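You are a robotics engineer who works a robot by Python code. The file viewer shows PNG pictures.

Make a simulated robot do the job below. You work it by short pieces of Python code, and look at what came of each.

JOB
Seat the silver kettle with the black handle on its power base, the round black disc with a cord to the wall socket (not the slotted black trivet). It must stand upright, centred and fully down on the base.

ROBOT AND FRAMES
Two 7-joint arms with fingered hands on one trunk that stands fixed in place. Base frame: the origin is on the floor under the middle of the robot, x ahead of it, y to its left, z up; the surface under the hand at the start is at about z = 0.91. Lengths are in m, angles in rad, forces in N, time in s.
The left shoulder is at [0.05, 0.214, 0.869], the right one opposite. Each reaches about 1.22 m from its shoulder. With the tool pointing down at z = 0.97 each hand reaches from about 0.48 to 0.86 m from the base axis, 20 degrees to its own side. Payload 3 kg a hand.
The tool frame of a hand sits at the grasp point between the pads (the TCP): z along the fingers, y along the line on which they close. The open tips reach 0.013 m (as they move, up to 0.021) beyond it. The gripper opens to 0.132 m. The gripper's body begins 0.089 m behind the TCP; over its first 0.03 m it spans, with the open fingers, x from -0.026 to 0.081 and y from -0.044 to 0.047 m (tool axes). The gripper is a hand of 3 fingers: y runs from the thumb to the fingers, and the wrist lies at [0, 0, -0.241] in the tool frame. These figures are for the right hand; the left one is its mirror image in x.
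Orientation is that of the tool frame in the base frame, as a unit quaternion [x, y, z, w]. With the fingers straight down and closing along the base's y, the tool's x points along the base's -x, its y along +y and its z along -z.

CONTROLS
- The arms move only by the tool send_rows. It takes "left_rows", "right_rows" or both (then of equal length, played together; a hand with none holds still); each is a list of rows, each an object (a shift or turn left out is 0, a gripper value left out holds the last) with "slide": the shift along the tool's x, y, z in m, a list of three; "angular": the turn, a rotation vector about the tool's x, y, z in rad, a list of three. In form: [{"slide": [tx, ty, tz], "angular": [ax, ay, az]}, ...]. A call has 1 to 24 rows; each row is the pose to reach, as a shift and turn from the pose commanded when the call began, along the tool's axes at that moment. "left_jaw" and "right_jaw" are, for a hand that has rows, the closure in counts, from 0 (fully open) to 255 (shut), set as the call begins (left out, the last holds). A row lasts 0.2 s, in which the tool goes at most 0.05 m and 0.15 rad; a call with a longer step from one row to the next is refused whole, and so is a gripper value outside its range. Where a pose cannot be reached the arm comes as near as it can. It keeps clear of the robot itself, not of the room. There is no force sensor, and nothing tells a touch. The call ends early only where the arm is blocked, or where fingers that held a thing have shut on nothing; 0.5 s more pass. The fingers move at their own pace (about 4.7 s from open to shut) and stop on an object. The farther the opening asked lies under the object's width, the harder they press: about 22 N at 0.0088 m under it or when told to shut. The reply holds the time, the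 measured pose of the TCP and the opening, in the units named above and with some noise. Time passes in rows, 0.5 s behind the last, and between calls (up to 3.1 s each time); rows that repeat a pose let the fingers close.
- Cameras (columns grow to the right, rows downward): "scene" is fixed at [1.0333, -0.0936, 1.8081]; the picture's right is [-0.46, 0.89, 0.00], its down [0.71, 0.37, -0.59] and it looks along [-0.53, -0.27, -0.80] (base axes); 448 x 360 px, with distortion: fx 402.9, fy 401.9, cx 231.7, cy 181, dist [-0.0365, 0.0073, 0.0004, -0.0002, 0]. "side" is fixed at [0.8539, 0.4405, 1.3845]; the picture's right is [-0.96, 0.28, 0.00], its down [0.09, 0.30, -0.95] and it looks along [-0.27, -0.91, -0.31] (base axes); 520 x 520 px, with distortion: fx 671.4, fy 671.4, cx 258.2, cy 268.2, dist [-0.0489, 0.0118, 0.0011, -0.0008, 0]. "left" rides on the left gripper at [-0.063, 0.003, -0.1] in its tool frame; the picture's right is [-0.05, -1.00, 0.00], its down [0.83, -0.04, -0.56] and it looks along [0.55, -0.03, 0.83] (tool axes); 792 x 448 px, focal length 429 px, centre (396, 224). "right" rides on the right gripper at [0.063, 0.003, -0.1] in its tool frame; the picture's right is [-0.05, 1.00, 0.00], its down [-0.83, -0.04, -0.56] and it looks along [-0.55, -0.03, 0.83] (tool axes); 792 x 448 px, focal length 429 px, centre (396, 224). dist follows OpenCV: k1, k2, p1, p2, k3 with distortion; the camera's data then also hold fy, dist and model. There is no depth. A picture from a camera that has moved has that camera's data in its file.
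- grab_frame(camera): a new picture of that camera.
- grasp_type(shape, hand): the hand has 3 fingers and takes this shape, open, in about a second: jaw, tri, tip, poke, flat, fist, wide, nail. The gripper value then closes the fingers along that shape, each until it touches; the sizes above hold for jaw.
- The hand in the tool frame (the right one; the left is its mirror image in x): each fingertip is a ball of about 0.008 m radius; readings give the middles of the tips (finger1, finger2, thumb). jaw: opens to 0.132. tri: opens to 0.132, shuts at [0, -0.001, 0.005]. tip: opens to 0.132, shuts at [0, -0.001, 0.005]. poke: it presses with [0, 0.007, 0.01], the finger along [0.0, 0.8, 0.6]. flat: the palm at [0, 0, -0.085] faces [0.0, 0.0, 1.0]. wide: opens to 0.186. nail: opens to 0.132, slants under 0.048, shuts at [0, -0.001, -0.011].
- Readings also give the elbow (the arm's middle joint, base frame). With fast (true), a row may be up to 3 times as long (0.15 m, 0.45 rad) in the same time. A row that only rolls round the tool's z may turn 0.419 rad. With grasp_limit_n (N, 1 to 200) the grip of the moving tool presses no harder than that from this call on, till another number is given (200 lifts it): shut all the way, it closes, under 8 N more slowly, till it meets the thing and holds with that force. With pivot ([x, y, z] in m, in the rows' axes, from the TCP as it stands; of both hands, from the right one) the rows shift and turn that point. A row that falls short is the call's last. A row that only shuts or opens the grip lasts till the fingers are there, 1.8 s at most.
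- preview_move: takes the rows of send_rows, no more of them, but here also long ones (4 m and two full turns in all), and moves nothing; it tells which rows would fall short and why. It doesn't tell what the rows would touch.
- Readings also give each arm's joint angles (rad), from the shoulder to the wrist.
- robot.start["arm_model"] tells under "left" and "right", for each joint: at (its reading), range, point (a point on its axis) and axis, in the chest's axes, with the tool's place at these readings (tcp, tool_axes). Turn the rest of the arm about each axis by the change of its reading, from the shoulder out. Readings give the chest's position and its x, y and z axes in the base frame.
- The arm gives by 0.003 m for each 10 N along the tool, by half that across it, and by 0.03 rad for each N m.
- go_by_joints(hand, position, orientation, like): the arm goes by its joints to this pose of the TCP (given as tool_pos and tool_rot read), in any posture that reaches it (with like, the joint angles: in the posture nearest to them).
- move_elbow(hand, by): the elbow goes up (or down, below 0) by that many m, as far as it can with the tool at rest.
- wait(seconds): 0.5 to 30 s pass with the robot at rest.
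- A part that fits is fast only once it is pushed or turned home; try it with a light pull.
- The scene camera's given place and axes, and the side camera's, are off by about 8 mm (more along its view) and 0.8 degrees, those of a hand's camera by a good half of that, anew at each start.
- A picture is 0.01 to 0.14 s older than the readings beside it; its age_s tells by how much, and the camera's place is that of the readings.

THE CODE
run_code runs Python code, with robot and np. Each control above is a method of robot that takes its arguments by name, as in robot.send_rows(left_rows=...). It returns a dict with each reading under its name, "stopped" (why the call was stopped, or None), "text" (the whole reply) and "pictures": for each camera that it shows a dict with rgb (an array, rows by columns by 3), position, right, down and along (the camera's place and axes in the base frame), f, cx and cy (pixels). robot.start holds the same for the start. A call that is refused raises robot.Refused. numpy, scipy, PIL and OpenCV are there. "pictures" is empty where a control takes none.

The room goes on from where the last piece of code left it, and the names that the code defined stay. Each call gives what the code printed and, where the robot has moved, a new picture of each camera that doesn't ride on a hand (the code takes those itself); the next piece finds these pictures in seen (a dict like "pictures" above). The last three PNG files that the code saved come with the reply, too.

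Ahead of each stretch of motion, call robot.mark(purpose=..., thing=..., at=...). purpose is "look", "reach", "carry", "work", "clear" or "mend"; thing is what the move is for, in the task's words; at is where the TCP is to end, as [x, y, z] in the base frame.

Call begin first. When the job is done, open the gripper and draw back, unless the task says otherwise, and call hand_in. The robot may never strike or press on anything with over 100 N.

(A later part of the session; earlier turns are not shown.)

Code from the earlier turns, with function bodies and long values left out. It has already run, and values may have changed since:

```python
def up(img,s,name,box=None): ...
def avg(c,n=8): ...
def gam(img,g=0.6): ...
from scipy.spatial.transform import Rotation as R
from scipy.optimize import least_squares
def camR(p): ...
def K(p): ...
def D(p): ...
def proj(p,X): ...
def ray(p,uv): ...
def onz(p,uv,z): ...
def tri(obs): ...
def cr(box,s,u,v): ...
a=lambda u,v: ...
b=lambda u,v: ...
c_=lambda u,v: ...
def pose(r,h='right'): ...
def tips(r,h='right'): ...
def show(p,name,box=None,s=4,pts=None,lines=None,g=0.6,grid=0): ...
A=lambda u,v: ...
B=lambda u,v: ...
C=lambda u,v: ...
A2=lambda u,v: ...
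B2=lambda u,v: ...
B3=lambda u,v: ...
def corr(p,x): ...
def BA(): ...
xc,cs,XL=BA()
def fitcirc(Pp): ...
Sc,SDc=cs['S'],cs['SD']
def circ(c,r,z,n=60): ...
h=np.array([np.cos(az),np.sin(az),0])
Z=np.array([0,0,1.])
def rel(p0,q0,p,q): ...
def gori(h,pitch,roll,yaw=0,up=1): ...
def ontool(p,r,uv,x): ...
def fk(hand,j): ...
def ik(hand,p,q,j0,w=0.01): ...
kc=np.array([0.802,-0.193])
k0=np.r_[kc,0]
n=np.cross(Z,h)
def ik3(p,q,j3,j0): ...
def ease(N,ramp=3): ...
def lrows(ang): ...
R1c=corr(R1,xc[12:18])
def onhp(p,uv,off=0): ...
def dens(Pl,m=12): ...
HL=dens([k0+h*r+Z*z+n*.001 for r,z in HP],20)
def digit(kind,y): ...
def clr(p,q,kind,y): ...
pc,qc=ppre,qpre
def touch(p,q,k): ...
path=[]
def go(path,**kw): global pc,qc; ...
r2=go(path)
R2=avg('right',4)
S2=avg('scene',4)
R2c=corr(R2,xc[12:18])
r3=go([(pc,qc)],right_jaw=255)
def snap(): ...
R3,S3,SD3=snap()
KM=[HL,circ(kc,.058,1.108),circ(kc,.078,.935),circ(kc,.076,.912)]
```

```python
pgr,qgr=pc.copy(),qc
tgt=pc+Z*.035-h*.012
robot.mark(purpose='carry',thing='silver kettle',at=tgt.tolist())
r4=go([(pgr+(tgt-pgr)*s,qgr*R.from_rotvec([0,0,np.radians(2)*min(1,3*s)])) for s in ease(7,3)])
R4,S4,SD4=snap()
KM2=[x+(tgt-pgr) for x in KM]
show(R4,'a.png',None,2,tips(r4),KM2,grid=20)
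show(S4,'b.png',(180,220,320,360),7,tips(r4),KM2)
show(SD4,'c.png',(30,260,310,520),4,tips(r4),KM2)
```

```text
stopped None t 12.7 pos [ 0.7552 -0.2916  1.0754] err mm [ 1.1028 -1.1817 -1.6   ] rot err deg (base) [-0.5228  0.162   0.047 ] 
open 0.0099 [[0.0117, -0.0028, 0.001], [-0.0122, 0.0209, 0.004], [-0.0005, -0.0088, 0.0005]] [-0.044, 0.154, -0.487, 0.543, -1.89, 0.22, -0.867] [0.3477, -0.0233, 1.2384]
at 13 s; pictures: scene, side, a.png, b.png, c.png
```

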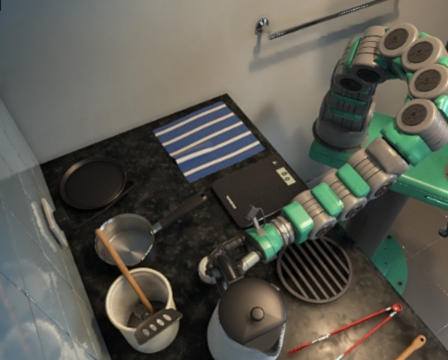

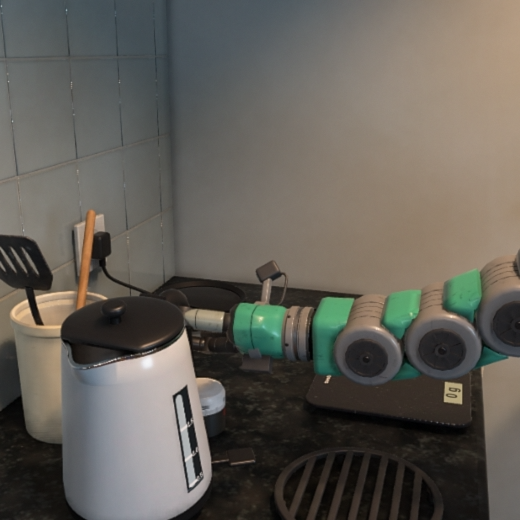

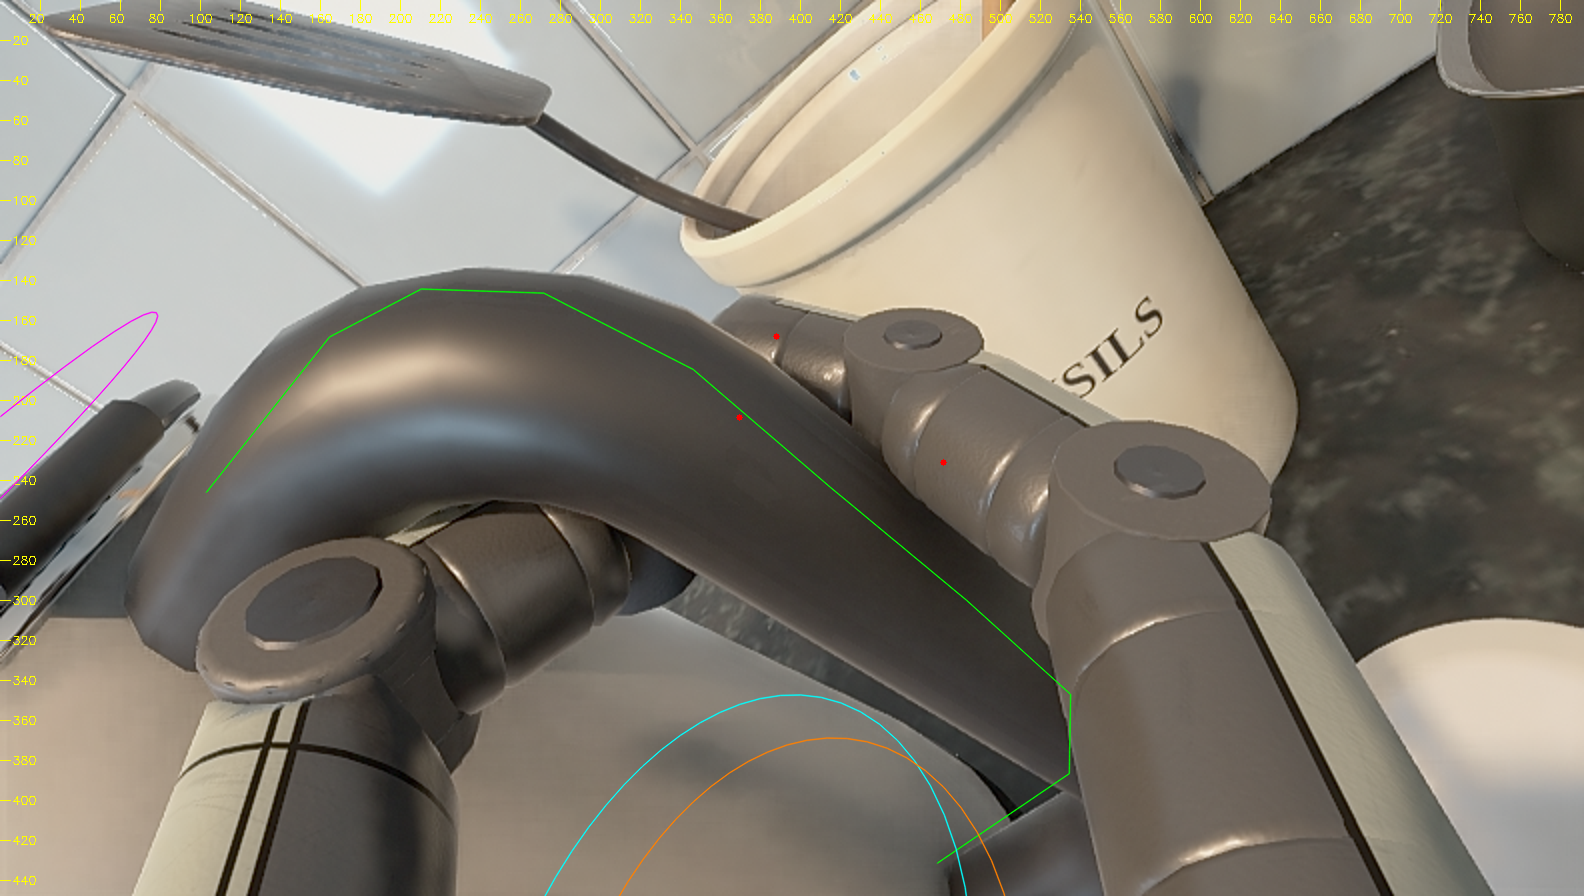

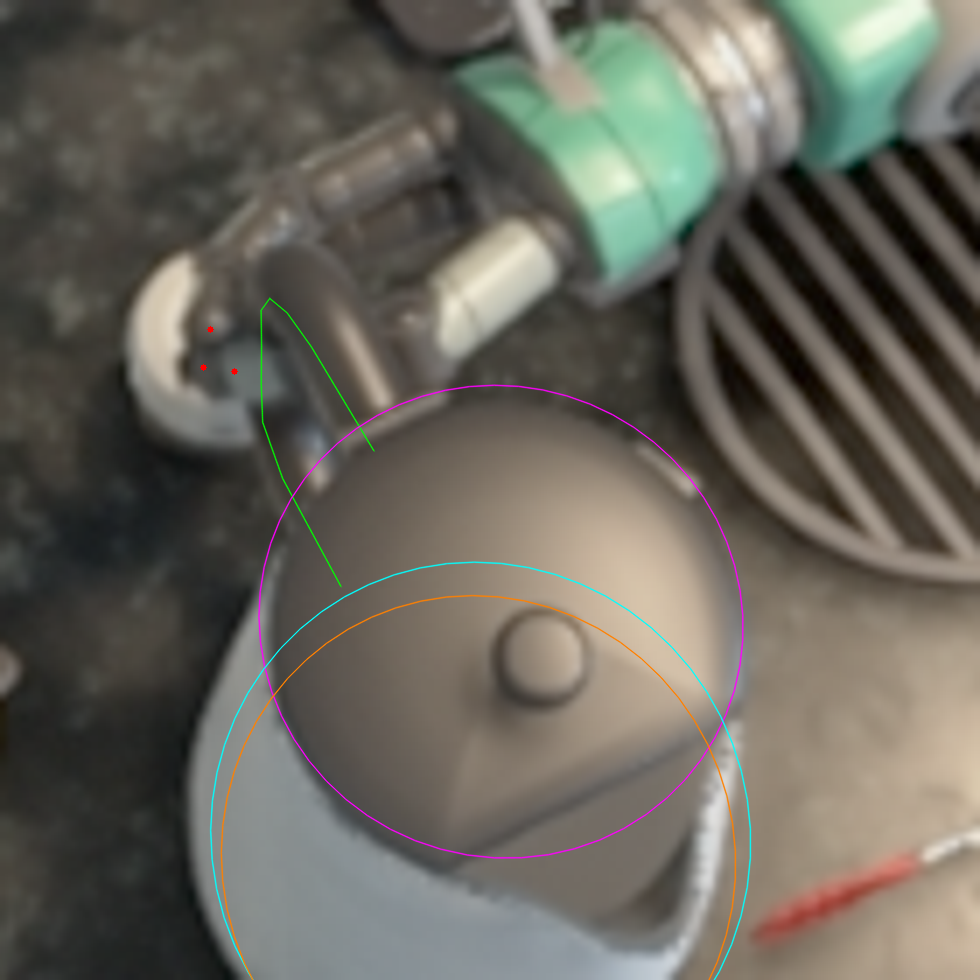

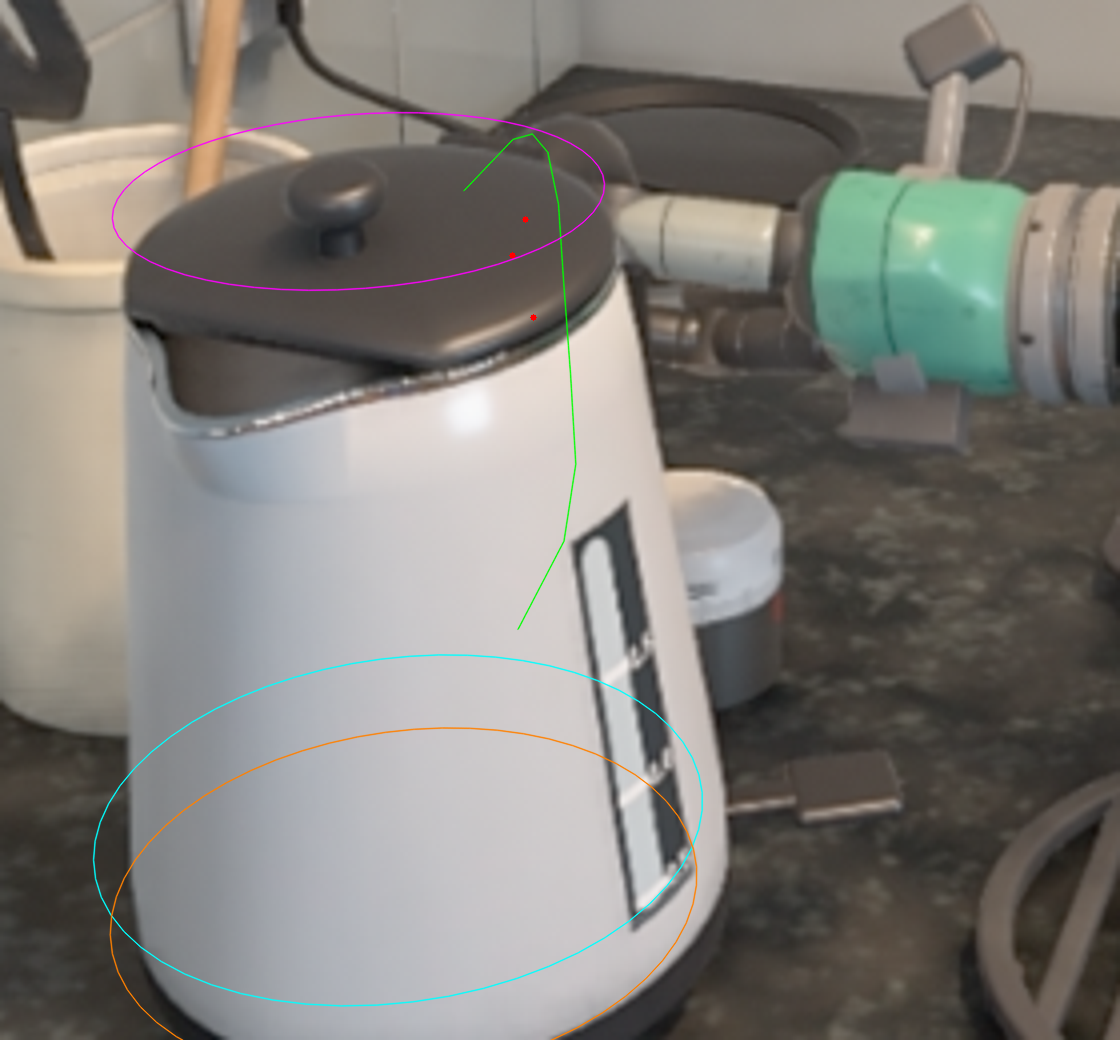

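```python
ZT=.912
# kettle frame: origin bottom centre, x=h (handle), y=n, z up
QK0=R.from_matrix(np.c_[h,n,Z]); PK0=k0+Z*ZT
toK=lambda X:QK0.inv().apply(np.array(X)-PK0)
prof_z=np.array([0,.014,.016,.026,.193,.198]); prof_r=np.array([.075,.076,.076,.078,.058,.0575])
def rayK(p,uv,PK,QK): return QK.inv().apply(p['position']-PK),QK.inv().apply(ray(p,uv))
def sdist(X):
    z=np.clip(X[...,2],0,.198); dr=np.hypot(X[...,0],X[...,1])-np.interp(z,prof_z,prof_r); dz=np.abs(X[...,2]-z)
    return np.where(dz>0,np.hypot(np.maximum(dr,0),dz),np.maximum(dr,np.maximum(-X[...,2],X[...,2]-.198)))
def silh(p,uv,PK,QK):
    o,d=rayK(p,uv,PK,QK); t0=(np.array([0,0,.1])-o)@d.T; T=t0[:,None]+np.linspace(-.15,.15,601)[None]
    return sdist(o+T[...,None]*d[:,None]).min(1)
def hit(p,uv):
    o,d=rayK(p,uv,PK0,QK0); T=np.linspace(.05,1.2,11501); out=[]
    for di in d:
        X=o+T[:,None]*di; out.append(X[np.argmax(sdist(X)<.0008)])
    return np.array(out)
HK=toK(HL)
def hsil(p,uv,PK,QK):
    o,d=rayK(p,uv,PK,QK); return np.linalg.norm(np.cross((HK-o)[None],d[:,None]),axis=2).min(1)
FK={}
for nm,X in zip(['g1','g2','g3','g4'],hit(SDc,[b(592,577),b(643,538),b(697,922),b(642,972)])): FK[nm]=X
FK['knob']=toK(XL['knob']); FK['lc1']=toK(XL['lc1']); FK['lc2']=toK([0.8581,-0.1794,1.1096]); FK['spout']=toK([0.8446,-0.1273,1.105])
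hn=tri([(Sc,a(455,293)),(R1c,C(364,92))]); hf=tri([(Sc,a(338,356)),(R1c,C(413,51))]); print(hn,hf)
FK['hn']=toK(hn[0]); FK['hf']=toK(hf[0])
for k,v in FK.items(): print(k,v)
print('check silh',silh(SDc,[b(146,450),b(138,700),b(132,940),b(650,400),b(692,660),b(722,890)],PK0,QK0)*1e3,silh(Sc,[a(250,580),a(218,780),a(250,950),a(818,790),a(778,950)],PK0,QK0)*1e3, silh(R1c,[C(533,203),C(665,338),C(815,495),C(884,640),C(850,760),C(800,832)],PK0,QK0)*1e3)
h2=[(100,395),(175,297),(335,186),(445,174),(560,192),(660,238),(800,375),(980,575),(330,462),(450,402),(600,455),(800,610),(950,720)]
print('handle R2',hsil(R2c,[C(*u) for u in h2],PK0,QK0)*1e3)
def fitK(pts,sil,hs,PK,QK):
    def res(x):
        P_,Q_=PK+x[:3],R.from_rotvec(x[3:])*QK; r=[]
        for p,nm,uv,s in pts: r+=list((proj(p,P_+Q_.apply(FK[nm]))[0]-uv)/s)
        for p,uv,s in sil: r+=list(silh(p,uv,P_,Q_)/s)
        for p,uv,s in hs: r+=list((hsil(p,uv,P_,Q_)-.0113)/s)
        return np.array(r)
    s=least_squares(res,np.zeros(6),x_scale=[.01]*3+[.1]*3,diff_step=None,loss='soft_l1')
    P_,Q_=PK+s.x[:3],R.from_rotvec(s.x[3:])*QK; up_=Q_.apply(Z); hh=Q_.apply([1,0,0]); hh[2]=0; hh/=np.linalg.norm(hh)
    print('bottom',P_,'tilt toward handle/n deg',np.degrees([up_@hh,up_@np.cross(Z,hh)]),'az',np.degrees(np.arctan2(hh[1],hh[0])),'lowest',P_[2]-.075*np.hypot(*up_[:2]),'rms',np.sqrt(np.mean(s.fun**2)))
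    print(' sd',np.sqrt(np.diag(np.linalg.pinv(s.jac.T@s.jac)))*np.r_[[1e3]*3,[57.3]*3]); print(' res',np.round(s.fun,1))
    return P_,Q_
a7=lambda u,v:cr((180,220),7,u,v)
pts=[(SD4,k,b(*u),.7) for k,u in dict(g1=(571,543),g2=(628,499),g3=(693,875),g4=(633,931),knob=(337,192)).items()]+[(SD4,k,b(*u),2) for k,u in dict(spout=(200,432),lc1=(432,366),lc2=(135,320)).items()]
pts+=[(S4,'knob',a7(541,659),.5)]+[(S4,k,a7(*u),1.2) for k,u in dict(spout=(660,945),lc1=(725,735),lc2=(445,877),hf=(342,450),hn=(447,396)).items()]
sil=[(SD4,[b(127,450),b(129,700),b(132,900),b(640,360),b(690,620),b(727,830)],.001),(S4,[a7(240,630),a7(190,790),a7(235,965)],.0015)]
hs=[(R4,[C(*u) for u in [(210,420),(280,332),(360,288),(470,268),(590,277),(700,316),(860,430),(1000,555),(520,502),(610,524),(800,640),(1000,757)]],.0015)]
PK4,QK4=fitK(pts,sil,hs,PK0+Z*.01,QK0)
def intool(r,PK,QK):
    p,q=pose(r); return q.inv().apply(PK+QK.apply(HK[[0,20,40,60,80,100,120,140]])-p)
print(intool(r4,PK4,QK4))
print('thumb mid',ontool(R4,r4,[C(315,600)],.0105),'f1',ontool(R4,r4,[C(913,334),C(1159,469)],.0217))
print('thumb',ontool(R3,r3,[C(290,604),C(580,452)],.0105),'f1',ontool(R3,r3,[C(938,333),C(1188,470)],.0217))
```

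```text
(array([ 0.7572, -0.2356,  1.109 ]), [array([0.3, 0.2]), array([ 1.2, -1.4])]) (array([ 0.7835, -0.2518,  1.1092]), [array([0.5, 0.4]), array([ 1.7, -2.3])])
g1 [-0.0229 -0.0606  0.1426]
g2 [ 0.0001 -0.0649  0.1418]
g3 [-0.0032 -0.0778  0.0336]
g4 [-0.0283 -0.0723  0.0353]
knob [-0.0129  0.0002  0.2205]
lc1 [-0.0411 -0.0388  0.1965]
lc2 [-0.0413  0.0404  0.1976]
spout [-0.0783  0.0013  0.193 ]
hn [ 0.0599 -0.0154  0.197 ]
hf [0.0597 0.0154 0.1972]
check silh [ 0.4678  0.0603 -0.5179  2.0086  1.8525  0.7892] [ 3.1786  1.6787  4.5277 -0.0284  0.3488] [-1.8026 -1.0435 -0.7134  1.5362  1.1462  1.2782]
handle R2 [13.3542 13.1673 12.5727 12.184  11.3685 12.1699  9.3613  6.669  10.2214
 12.5565 13.227  13.7515 12.7066]
bottom [ 0.7986 -0.1952  0.9318] tilt toward handle/n deg [-5.2214 -0.7737] az -126.52499864238904 lowest 0.924858313502944 rms 0.9801351538816613
 sd [0.6328 1.2047 0.526  0.373  0.2263 0.4734]
 res [-0.5  0.5  0.3  0.2  0.2  0.1 -0.7 -0.4 -1.4 -0.1 -2.2  0.1 -0.4  0.1
 -0.7 -1.6  1.9 -0.7  0.3  0.1  1.1 -1.8 -0.3 -1.1  1.  -0.6  1.4 -0.2
  0.2  0.4  0.8  0.8  0.   0.6  1.4  1.2  2.3  0.5  0.7  0.2  0.4  0.
  0.6 -0.4 -1.8  0.8  0.5  1.6  1.7]
[[-0.0088 -0.0717 -0.0207]
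 [ 0.0143 -0.0496 -0.0236]
 [ 0.0206 -0.0378 -0.0245]
 [ 0.0203 -0.0244 -0.0248]
 [ 0.0108 -0.008  -0.0243]
 [-0.007   0.0096 -0.023 ]
 [-0.028   0.0311 -0.0215]
 [-0.0498  0.0517 -0.02  ]]
thumb mid [[ 0.0105 -0.044  -0.0458]] f1 [[ 0.0217  0.0129 -0.0203]
 [ 0.0217  0.0297 -0.0463]]
thumb [[ 0.0105 -0.0471 -0.0432]
 [ 0.0105 -0.0245 -0.0191]] f1 [[ 0.0217  0.0174 -0.0146]
 [ 0.0217  0.0349 -0.0424]]
at 13 s; pictures: none, as the robot has not moved
```

```python
def grasp_rel(PK,QK): return QK.inv().apply(pc-PK),QK.inv()*qc
gp,gq=grasp_rel(PK4,QK4)
def tool_for(PK,QK): return PK+QK.apply(gp),QK*gq
Qaz=lambda d:R.from_rotvec(Z*np.radians(d))
def slerp(a_,b_,s): return R.from_rotvec((b_*a_.inv()).as_rotvec()*s)*a_
PKa=np.array([0.765,-0.205,1.025]); QKa=Qaz(-129)
path=[]
for s in ease(10,3):
    PK=PK4+(PKa-PK4)*np.array([s*s,s**3,s]); path.append(tool_for(PK,slerp(QK4,QKa,s)))
PKb=np.array([0.620,-0.746,0.929])
pv=robot.preview_move(right_rows=[rel(pc,qc,*x) for x in path+[tool_for(np.array([.68,-.35,1.05]),Qaz(-143)),tool_for(np.array([.635,-.53,1.05]),Qaz(-160)),tool_for(PKb+Z*.05,Qaz(-176)),tool_for(PKb,Qaz(-176))]]); print(pv['text'])
if pv['text'].startswith('every row'):
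    robot.mark(purpose='carry',thing='silver kettle',at=path[-1][0].tolist())
    r5=go(path)
    R5,S5,SD5=snap()
    def kmod(PK,QK): return [PK+QK.apply(x) for x in (HK,circ([0,0],.058,.196),circ([0,0],.078,.026),circ([0,0],.075,0))]
    show(R5,'a.png',None,1.5,tips(r5),kmod(PKa,QKa),grid=20)
    show(S5,'b.png',(190,190,330,350),7,tips(r5),kmod(PKa,QKa))
    show(SD5,'c.png',(60,190,340,470),4,tips(r5),kmod(PKa,QKa))
```

```text
every row is in reach
right fingertips at the last pose, as now bent (base frame): [[0.5, -0.779, 1.074], [0.499, -0.78, 1.04], [0.512, -0.777, 1.068]]
stopped None t 15.4 pos [ 0.7091 -0.3101  1.158 ] err mm [-0.7131 -0.7667 -1.945 ] rot err deg (base) [-0.0886  0.0246 -0.122 ] 
open 0.0088 [[0.0117, -0.0028, 0.001], [-0.0122, 0.0209, 0.004], [0.0007, -0.0089, 0.0021]] [-0.061, 0.079, -0.489, 0.56, -1.887, 0.164, -0.86] [0.2912, -0.0262, 1.2908]
at 15 s; pictures: scene, side, a.png, b.png, c.png
```

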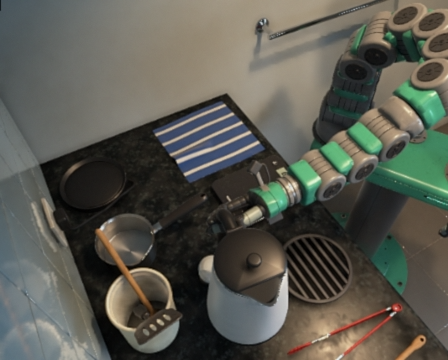

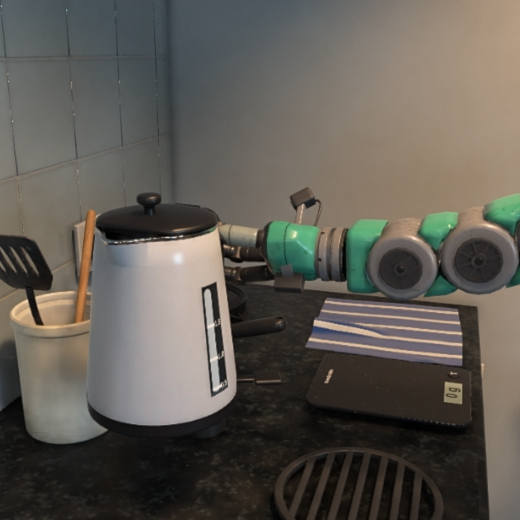

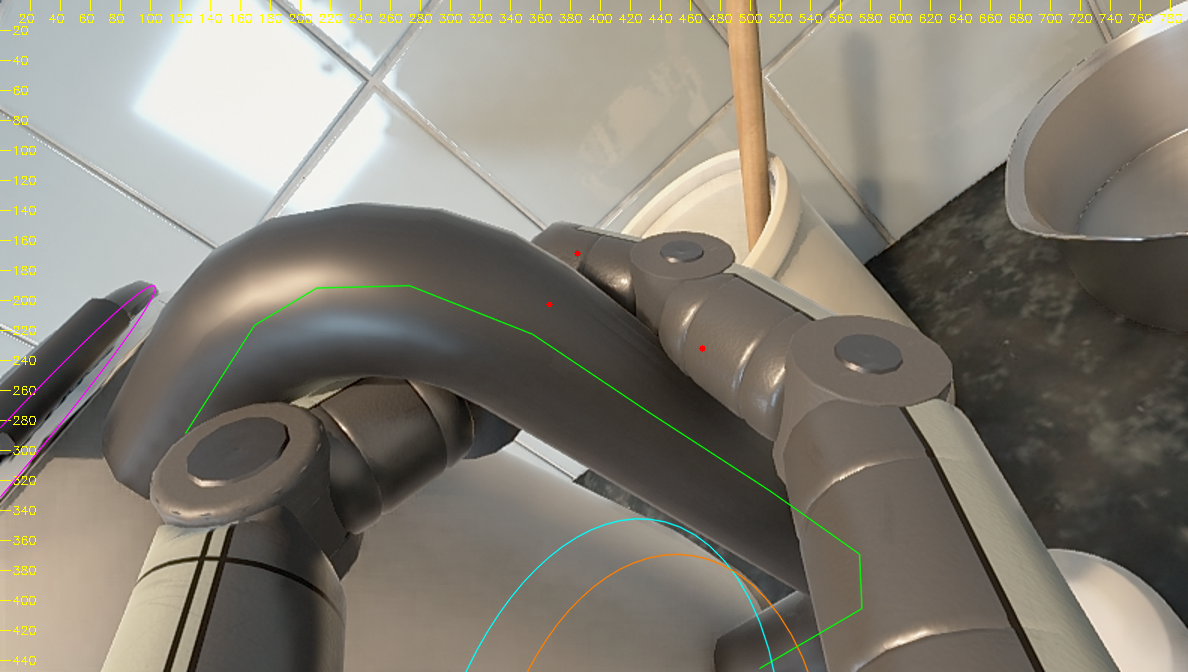

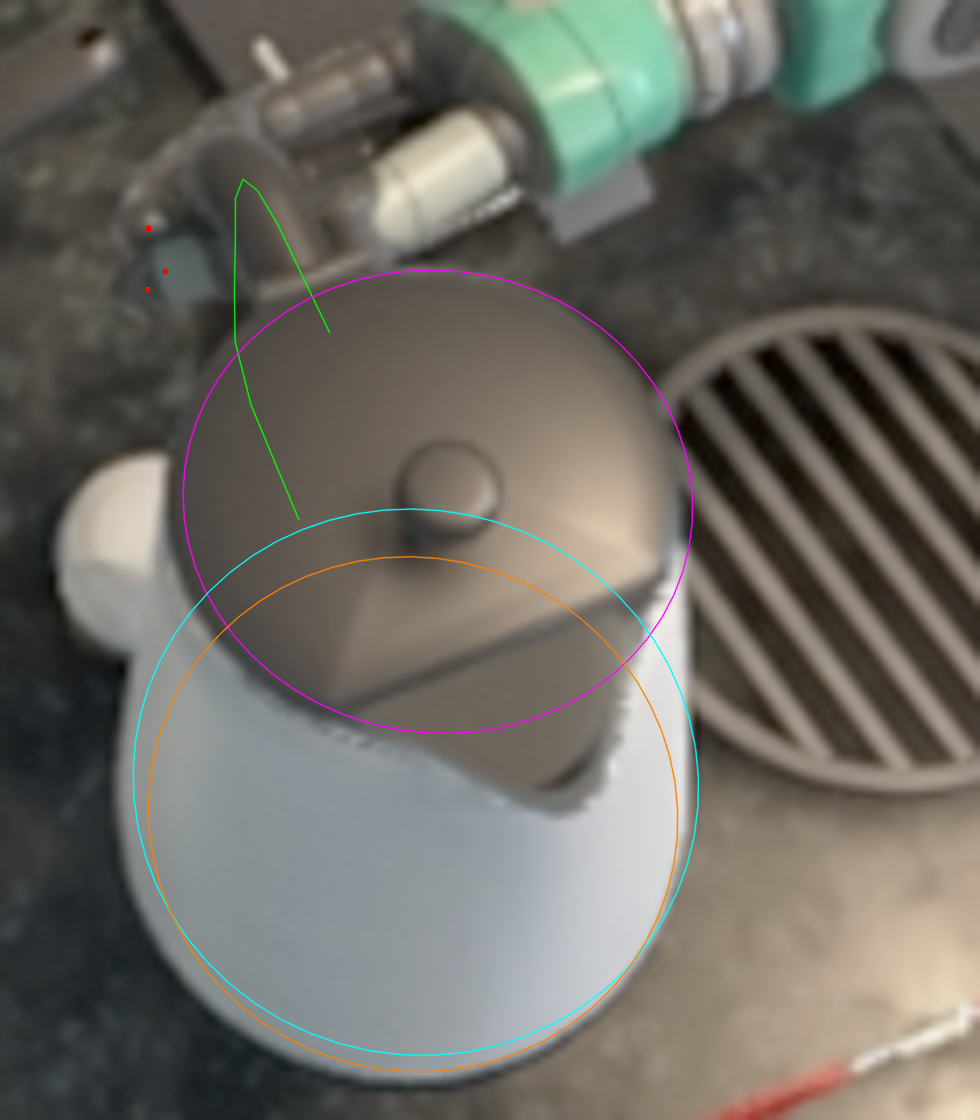

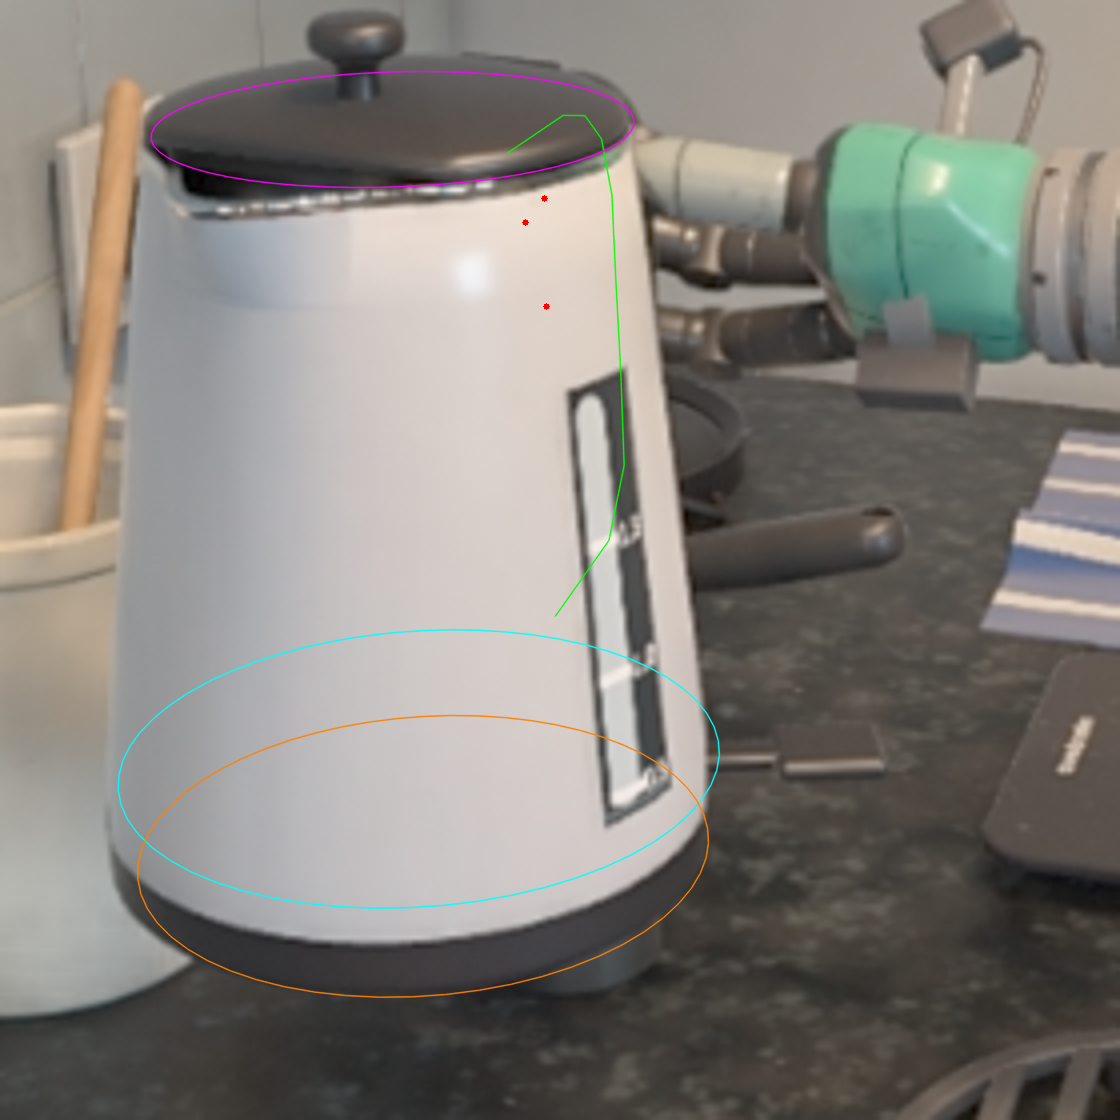

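```python
prof_z=np.array([0,.002,.012,.016,.193,.198]); prof_r=np.array([.076,.0775,.078,.0792,.059,.0585])
b5=lambda u,v:cr((60,190),4,u,v); a5=lambda u,v:cr((190,190),7,u,v); c5=lambda u,v:cr((0,0),1.5,u,v)
pts=[(SD5,k,b5(*u),.7) for k,u in dict(g1=(567,390),g2=(625,367),g3=(672,788),g4=(606,828),knob=(355,38)).items()]+[(SD5,k,b5(*u),2) for k,u in dict(spout=(195,214),lc1=(440,183),hn=(558,66),hf=(464,56)).items()]
pts+=[(S5,'knob',a5(449,491),.5)]+[(S5,k,a5(*u),1.2) for k,u in dict(spout=(568,808),lc1=(660,583),lc2=(335,712),hf=(252,298),hn=(370,255)).items()]
sil=[(SD5,[b5(133,260),b5(118,560),b5(106,820),b5(645,230),b5(678,500),b5(709,790)],.001),(SD5,[b5(165,940),b5(135,917)],.001),(S5,[a5(128,670),a5(116,780),a5(170,965),a5(280,1055),a5(420,1085),a5(570,1030),a5(670,900),a5(690,660)],.0015)]
hs=[(R5,[c5(*u) for u in [(158,315),(210,250),(270,217),(355,203),(445,210),(530,242),(645,325),(750,417),(390,377),(460,394),(600,480),(750,568)]],.0015)]
PK5,QK5=fitK(pts,sil,hs,PKa,QKa)
print(intool(r5,PK5,QK5)[[1,4,6]])
# cord: intersect side-view rays with the cord's track in the first hand picture
cordR=dens([C(*u) for u in [(627,514),(655,502),(690,525),(745,620),(795,675),(850,775),(900,855),(915,895)]],40)
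for u in [(447,262),(380,240),(290,218),(200,196),(120,186),(50,155)]:
    best=min((np.abs(np.array(e)).sum(),X.round(3).tolist()) for X,e in (tri([(SDc,B(*u)),(cs['R0'],uv)]) for uv in cordR[::2]))
    X=np.array(best[1]); print('cord',best,'r',np.linalg.norm(X[:2]-PKb[:2]).round(3),'az',np.degrees(np.arctan2(*(X[:2]-PKb[:2])[::-1])).round())
print('plug',tri([(Sc,A(210,645)),(SDc,B3(357,228))]))
# lever in the kettle frame, from two poses in the side camera
o1,d1=rayK(SDc,b(890,860),PK0,QK0); o2,d2=rayK(SD5,b5(886,770),PK5,QK5)
t=np.linalg.lstsq(np.c_[d1[0],-d2[0]],o2-o1,rcond=None)[0]; print('lever tip',o1+t[0]*d1[0],o2+t[1]*d2[0])
```

```text
bottom [ 0.7675 -0.2069  1.0252] tilt toward handle/n deg [ 0.2168 -0.2117] az -130.338185183996 lowest 1.0248119129527427 rms 0.8172555291885493
 sd [0.4792 0.7708 0.4878 0.2844 0.1823 0.386 ]
 res [-0.6  1.   0.6  0.9 -0.3  0.8 -0.5 -1.5 -0.6 -1.9 -0.6 -0.3 -0.4 -0.7
  0.4  1.1 -0.7  0.9  1.3 -0.5  0.1 -0.2  0.1  0.1 -0.3 -0.1  1.7  0.2
  1.7  0.3  0.2  0.  -0.1  0.6  0.3 -0.9 -0.1  0.8  1.6  0.8  1.2  0.4
  0.3 -0.2 -0.2  0.5  0.3  0.3 -0.1  0.1  0.1  0.6 -0.3 -1.6  1.1  0.5
  1.6  1.8]
[[ 0.014  -0.05   -0.0217]
 [ 0.0106 -0.0084 -0.0228]
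 [-0.0281  0.0308 -0.0198]]
cord (np.float64(2.1), [0.563, -0.653, 0.919]) r 0.109 az 122.0
cord (np.float64(1.1), [0.594, -0.64, 0.937]) r 0.109 az 104.0
cord (np.float64(0.8), [0.63, -0.641, 0.95]) r 0.105 az 85.0
cord (np.float64(0.5), [0.667, -0.634, 0.965]) r 0.121 az 67.0
cord (np.float64(0.0), [0.698, -0.634, 0.972]) r 0.136 az 55.0
cord (np.float64(1.1), [0.725, -0.632, 0.989]) r 0.155 az 47.0
plug (array([ 0.8   , -0.6333,  1.0808]), [array([ 0.2, -0.4]), array([-0.5,  0.2])])
lever tip [ 0.0557 -0.1129  0.0195] [ 0.0552 -0.1123  0.0191]
at 15 s; pictures: none, as the robot has not moved
```

```python
from scipy.interpolate import PchipInterpolator
gp,gq=grasp_rel(PK5,QK5)
W=np.array([PK5,[.715,-.285,1.043],[.660,-.41,1.048],[.630,-.56,1.046],[.621,-.69,1.028],[.620,-.738,.995],[.620,-.746,.953]])
d=np.r_[0,np.cumsum(np.linalg.norm(np.diff(W,axis=0),axis=1)*np.array([1,1,1,1,1.3,1.6]))]; d/=d[-1]
f=PchipInterpolator(d,W); QKb=Qaz(-176)
path=[]
for s in ease(24,4):
    PK=f(s); u=min(1,s/.88); QK=slerp(QK5,QKb,u*(1.3-.3*u)); path.append(tool_for(PK,QK))
    p,q=path[-1]
    print(PK,'crock',round(np.linalg.norm(PK[:2]-[.866,-.387])-.145,3),'spoon',round(np.linalg.norm((PK+QK.apply(FK['spout']))[:2]-[.818,-.492]),3),'wall',round((p[:2]-[.6365,-.9451])@[.534,.845],3))
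pv=robot.preview_move(right_rows=[rel(pc,qc,*x) for x in path]); print(pv['text'], max(np.linalg.norm(path[i+1][0]-path[i][0]) for i in range(23)))
if pv['text'].startswith('every row'):
    robot.mark(purpose='carry',thing='silver kettle',at=path[-1][0].tolist())
    r6=go(path)
    R6,S6,SD6=snap()
    BM=[circ(PKb,.0895,.935)]
    show(R6,'a.png',None,1.5,tips(r6),kmod(W[-1],QKb)+BM)
    show(S6,'b.png',(20,80,160,230),7,tips(r6),kmod(W[-1],QKb)+BM)
    show(SD6,'c.png',(120,130,330,340),5.5,tips(r6),kmod(W[-1],QKb)+BM)
```

```text
[ 0.7635 -0.212   1.0268] crock 0.058 spoon 0.338 wall 0.57
[ 0.7556 -0.2224  1.0301] crock 0.053 spoon 0.327 wall 0.557
[ 0.7442 -0.2382  1.0346] crock 0.047 spoon 0.309 wall 0.537
[ 0.7298 -0.2599  1.0396] crock 0.041 spoon 0.286 wall 0.512
[ 0.7134 -0.2879  1.0432] crock 0.037 spoon 0.257 wall 0.48
[ 0.6981 -0.317   1.0451] crock 0.037 spoon 0.228 wall 0.448
[ 0.6836 -0.3471  1.0466] crock 0.042 spoon 0.2 wall 0.416
[ 0.6707 -0.3778  1.0476] crock 0.051 spoon 0.173 wall 0.384
[ 0.6603 -0.409   1.048 ] crock 0.062 spoon 0.148 wall 0.354
[ 0.6518 -0.4407  1.0479] crock 0.076 spoon 0.127 wall 0.325
[ 0.6442 -0.473   1.0476] crock 0.093 spoon 0.112 wall 0.296
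[ 0.6377 -0.5057  1.0471] crock 0.112 spoon 0.108 wall 0.267
[ 0.6326 -0.5384  1.0465] crock 0.133 spoon 0.113 wall 0.239
[ 0.6289 -0.5713  1.0456] crock 0.155 spoon 0.128 wall 0.211
[ 0.6259 -0.606   1.0429] crock 0.18 spoon 0.151 wall 0.183
[ 0.6234 -0.6407  1.0384] crock 0.206 spoon 0.179 wall 0.155
[ 0.6216 -0.6725  1.0324] crock 0.231 spoon 0.207 wall 0.129
[ 0.6208 -0.6993  1.0248] crock 0.252 spoon 0.232 wall 0.109
[ 0.6202 -0.7242  1.0108] crock 0.272 spoon 0.256 wall 0.09
[ 0.62   -0.7384  0.9938] crock 0.284 spoon 0.27 wall 0.079
[ 0.62   -0.7429  0.9789] crock 0.288 spoon 0.274 wall 0.076
[ 0.62   -0.7452  0.9664] crock 0.29 spoon 0.276 wall 0.074
[ 0.62   -0.7459  0.9576] crock 0.29 spoon 0.277 wall 0.073
[ 0.62  -0.746  0.953] crock 0.29 spoon 0.277 wall 0.073
every row is in reach
right fingertips at the last pose, as now bent (base frame): [[0.501, -0.779, 1.098], [0.5, -0.78, 1.064], [0.514, -0.778, 1.093]] 0.03243029662119139
stopped None t 21.4 pos [ 0.5066 -0.7751  1.0861] err mm [-0.3279  1.6877 -1.9889] rot err deg (base) [0.2277 0.4157 0.0205] 
open 0.0097 [[0.0122, -0.0041, -0.0003], [-0.0117, 0.0193, 0.0033], [0.0007, -0.0089, 0.0021]] [0.745, 0.159, -0.408, 0.511, -1.78, 0.234, -1.04] [0.3945, -0.3076, 1.2615]
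at 21 s; pictures: scene, side, a.png, b.png, c.png
```

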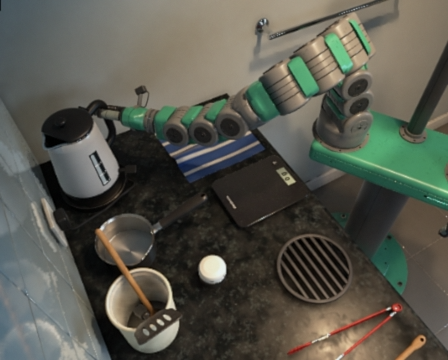

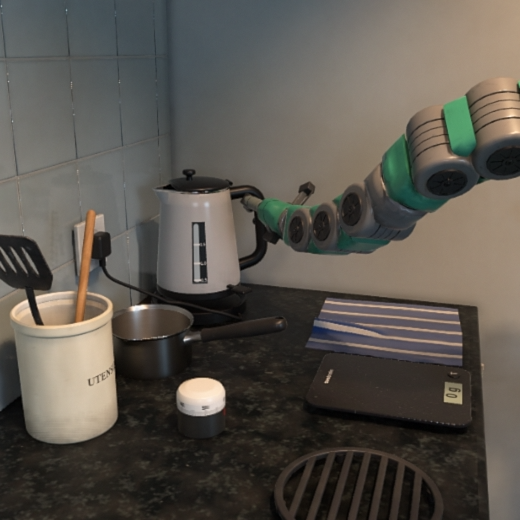

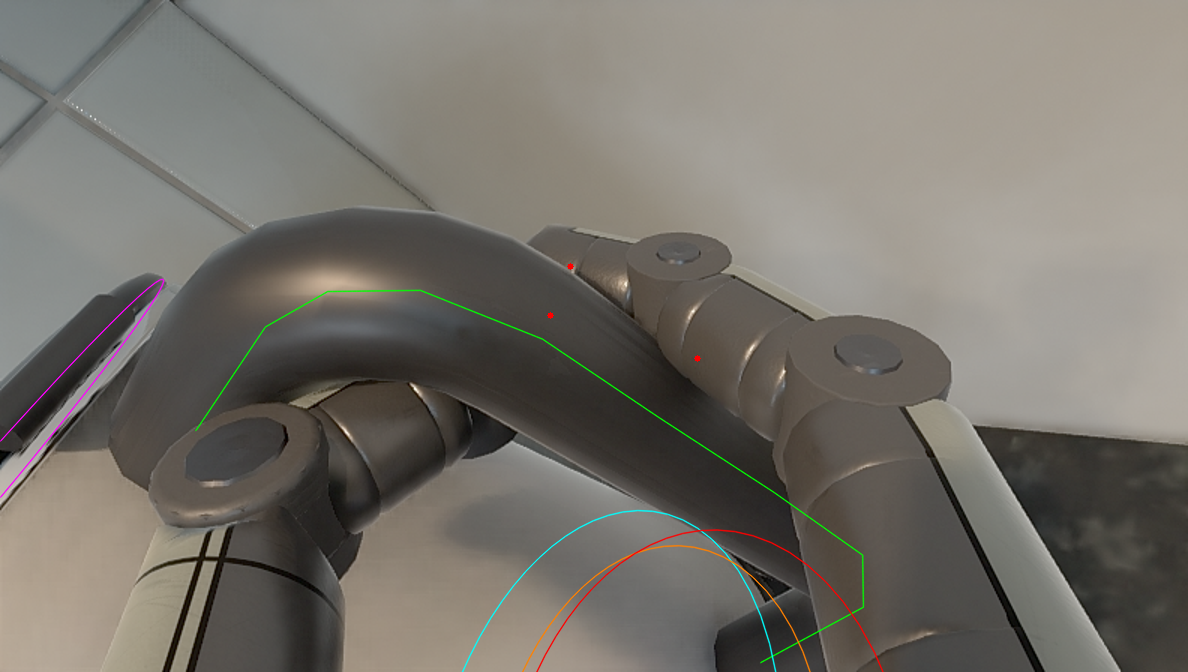

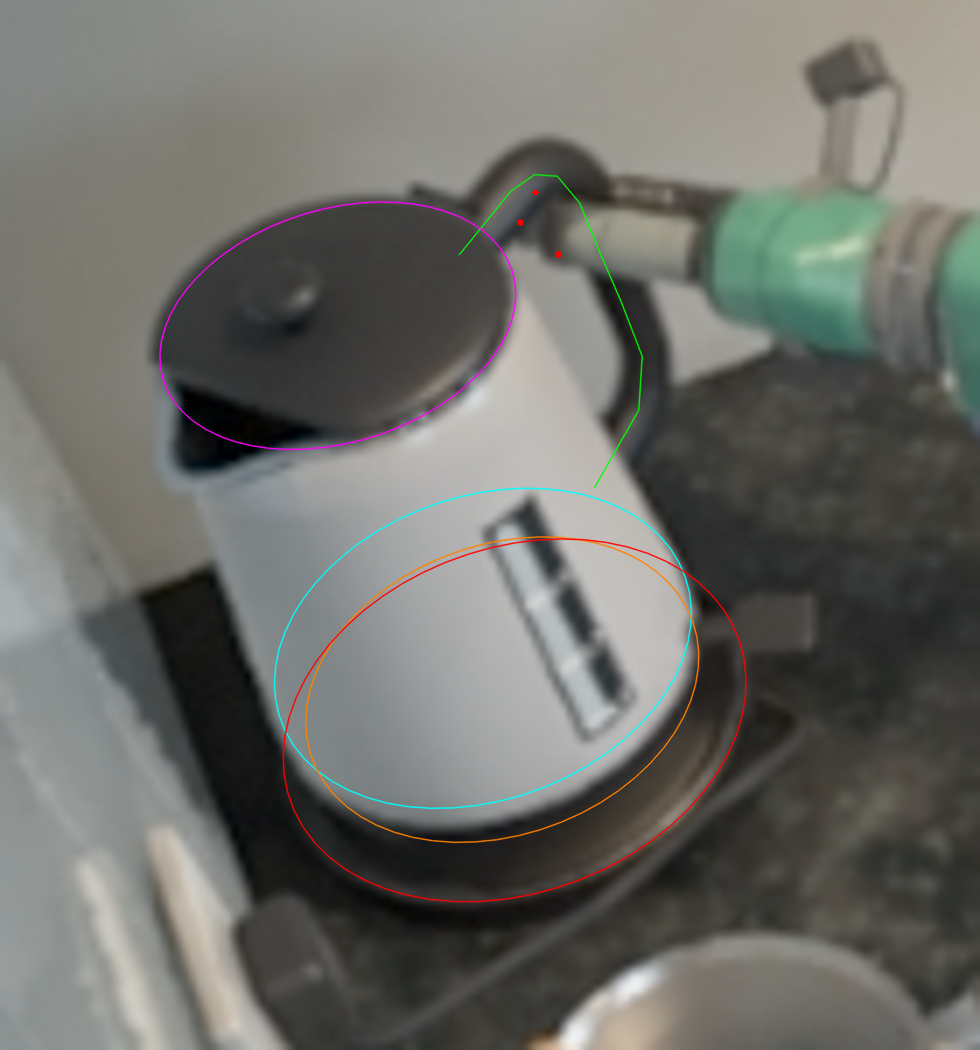

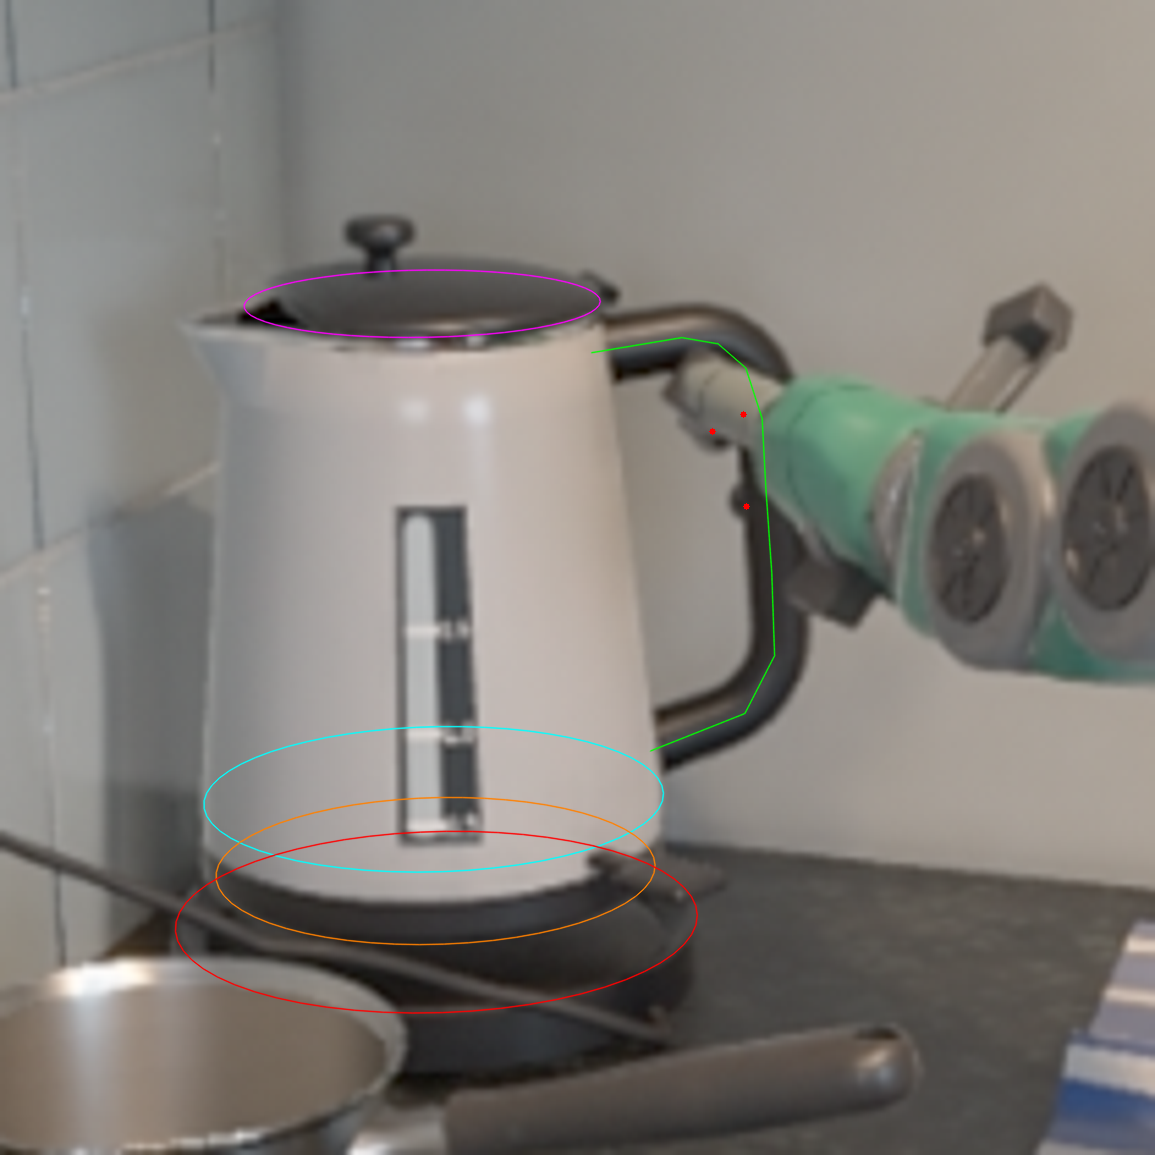

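```python
b6=lambda u,v:cr((120,130),5.5,u,v); a6=lambda u,v:cr((20,80),7,u,v)
pts=[(SD6,k,b6(*u),.5) for k,u in dict(g1=(396,508),g2=(467,506),g3=(481,843),g4=(399,843),knob=(380,231)).items()]+[(SD6,k,b6(*u),1.2) for k,u in dict(spout=(181,323),hn=(610,293),hf=(590,280)).items()]
pts+=[(S6,k,a6(*u),.6) for k,u in dict(knob=(280,291),g1=(483,532),g2=(533,495),g3=(637,697),g4=(586,744)).items()]+[(S6,k,a6(*u),1.2) for k,u in dict(spout=(170,477),hf=(413,188)).items()]
sil=[(SD6,[b6(222,440),b6(212,620),b6(202,820),b6(613,400),b6(640,610),b6(663,800)],.001),(S6,[a6(218,570),a6(248,660),a6(280,745),a6(545,325),a6(600,420),a6(655,515),a6(688,585)],.0015)]
hs=[(R6,[c5(*u) for u in [(165,315),(215,253),(275,221),(357,207),(447,213),(530,244),(645,328),(750,419),(390,380),(460,397),(600,481),(750,566)]],.0025)]
PK6,QK6=fitK(pts,sil,[],W[-1],QKb)
PK6h,QK6h=fitK(pts,sil,hs,W[-1],QKb)
p5,q5=pose(r5);p6,q6=pose(r6); print('by kinematics',p6+(q6*q5.inv()).apply(PK5-p5))
BM=[circ(PKb,.0895,.935),circ(PKb,.0785,.929),circ(PKb,.0895,.912)]
show(Sc,'a.png',(50,145,140,220),11,None,BM,g=.45); show(SDc,'b.png',(140,270,255,335),10,None,BM,g=.45); show(cs['R0'],'c.png',(200,240,385,385),6,None,BM,g=.45)
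```

```text
bottom [ 0.6197 -0.7482  0.9534] tilt toward handle/n deg [-0.3442 -0.2301] az -178.27761594318068 lowest 0.9528216242530202 rms 0.7947363804123787
 sd [0.7469 1.7244 0.9052 0.6925 0.2937 0.487 ]
 res [ 0.2 -0.3  1.4  0.5 -0.8  0.4 -0.2 -0.4 -0.8 -1.2 -0.   0.1 -0.3  0.2
 -1.2 -0.5  0.5  0.2 -0.3 -0.2  0.4 -1.1 -0.1  1.2 -0.9 -0.1  0.4  0.8
 -0.4  0.5  2.2  1.2 -0.2  0.5  0.4 -0.2  1.1  1.6  1.4  0.6  0.9  1.2
  0.1]
bottom [ 0.6196 -0.7484  0.9532] tilt toward handle/n deg [-0.3236 -0.1477] az -178.18003666901535 lowest 0.9527422411824834 rms 0.7354524647677476
 sd [0.705  1.522  0.7155 0.6011 0.2608 0.4494]
 res [ 0.4 -0.3  1.5  0.4 -0.7  0.4 -0.1 -0.4 -0.8 -1.1 -0.   0.1 -0.3  0.2
 -1.2 -0.4  0.3  0.1 -0.3 -0.4  0.3 -1.2 -0.1  1.1 -0.9 -0.2  0.3  0.8
 -0.5  0.5  2.2  1.3 -0.1  0.5  0.4 -0.2  1.   1.6  1.4  0.7  1.   1.3
  0.1 -0.1  0.3  0.1  0.5  0.6  0.9  0.3 -0.5  0.  -0.4  0.2  0.3]
by kinematics [ 0.6199 -0.7434  0.9524]
at 21 s; pictures: a.png, b.png, c.png
```

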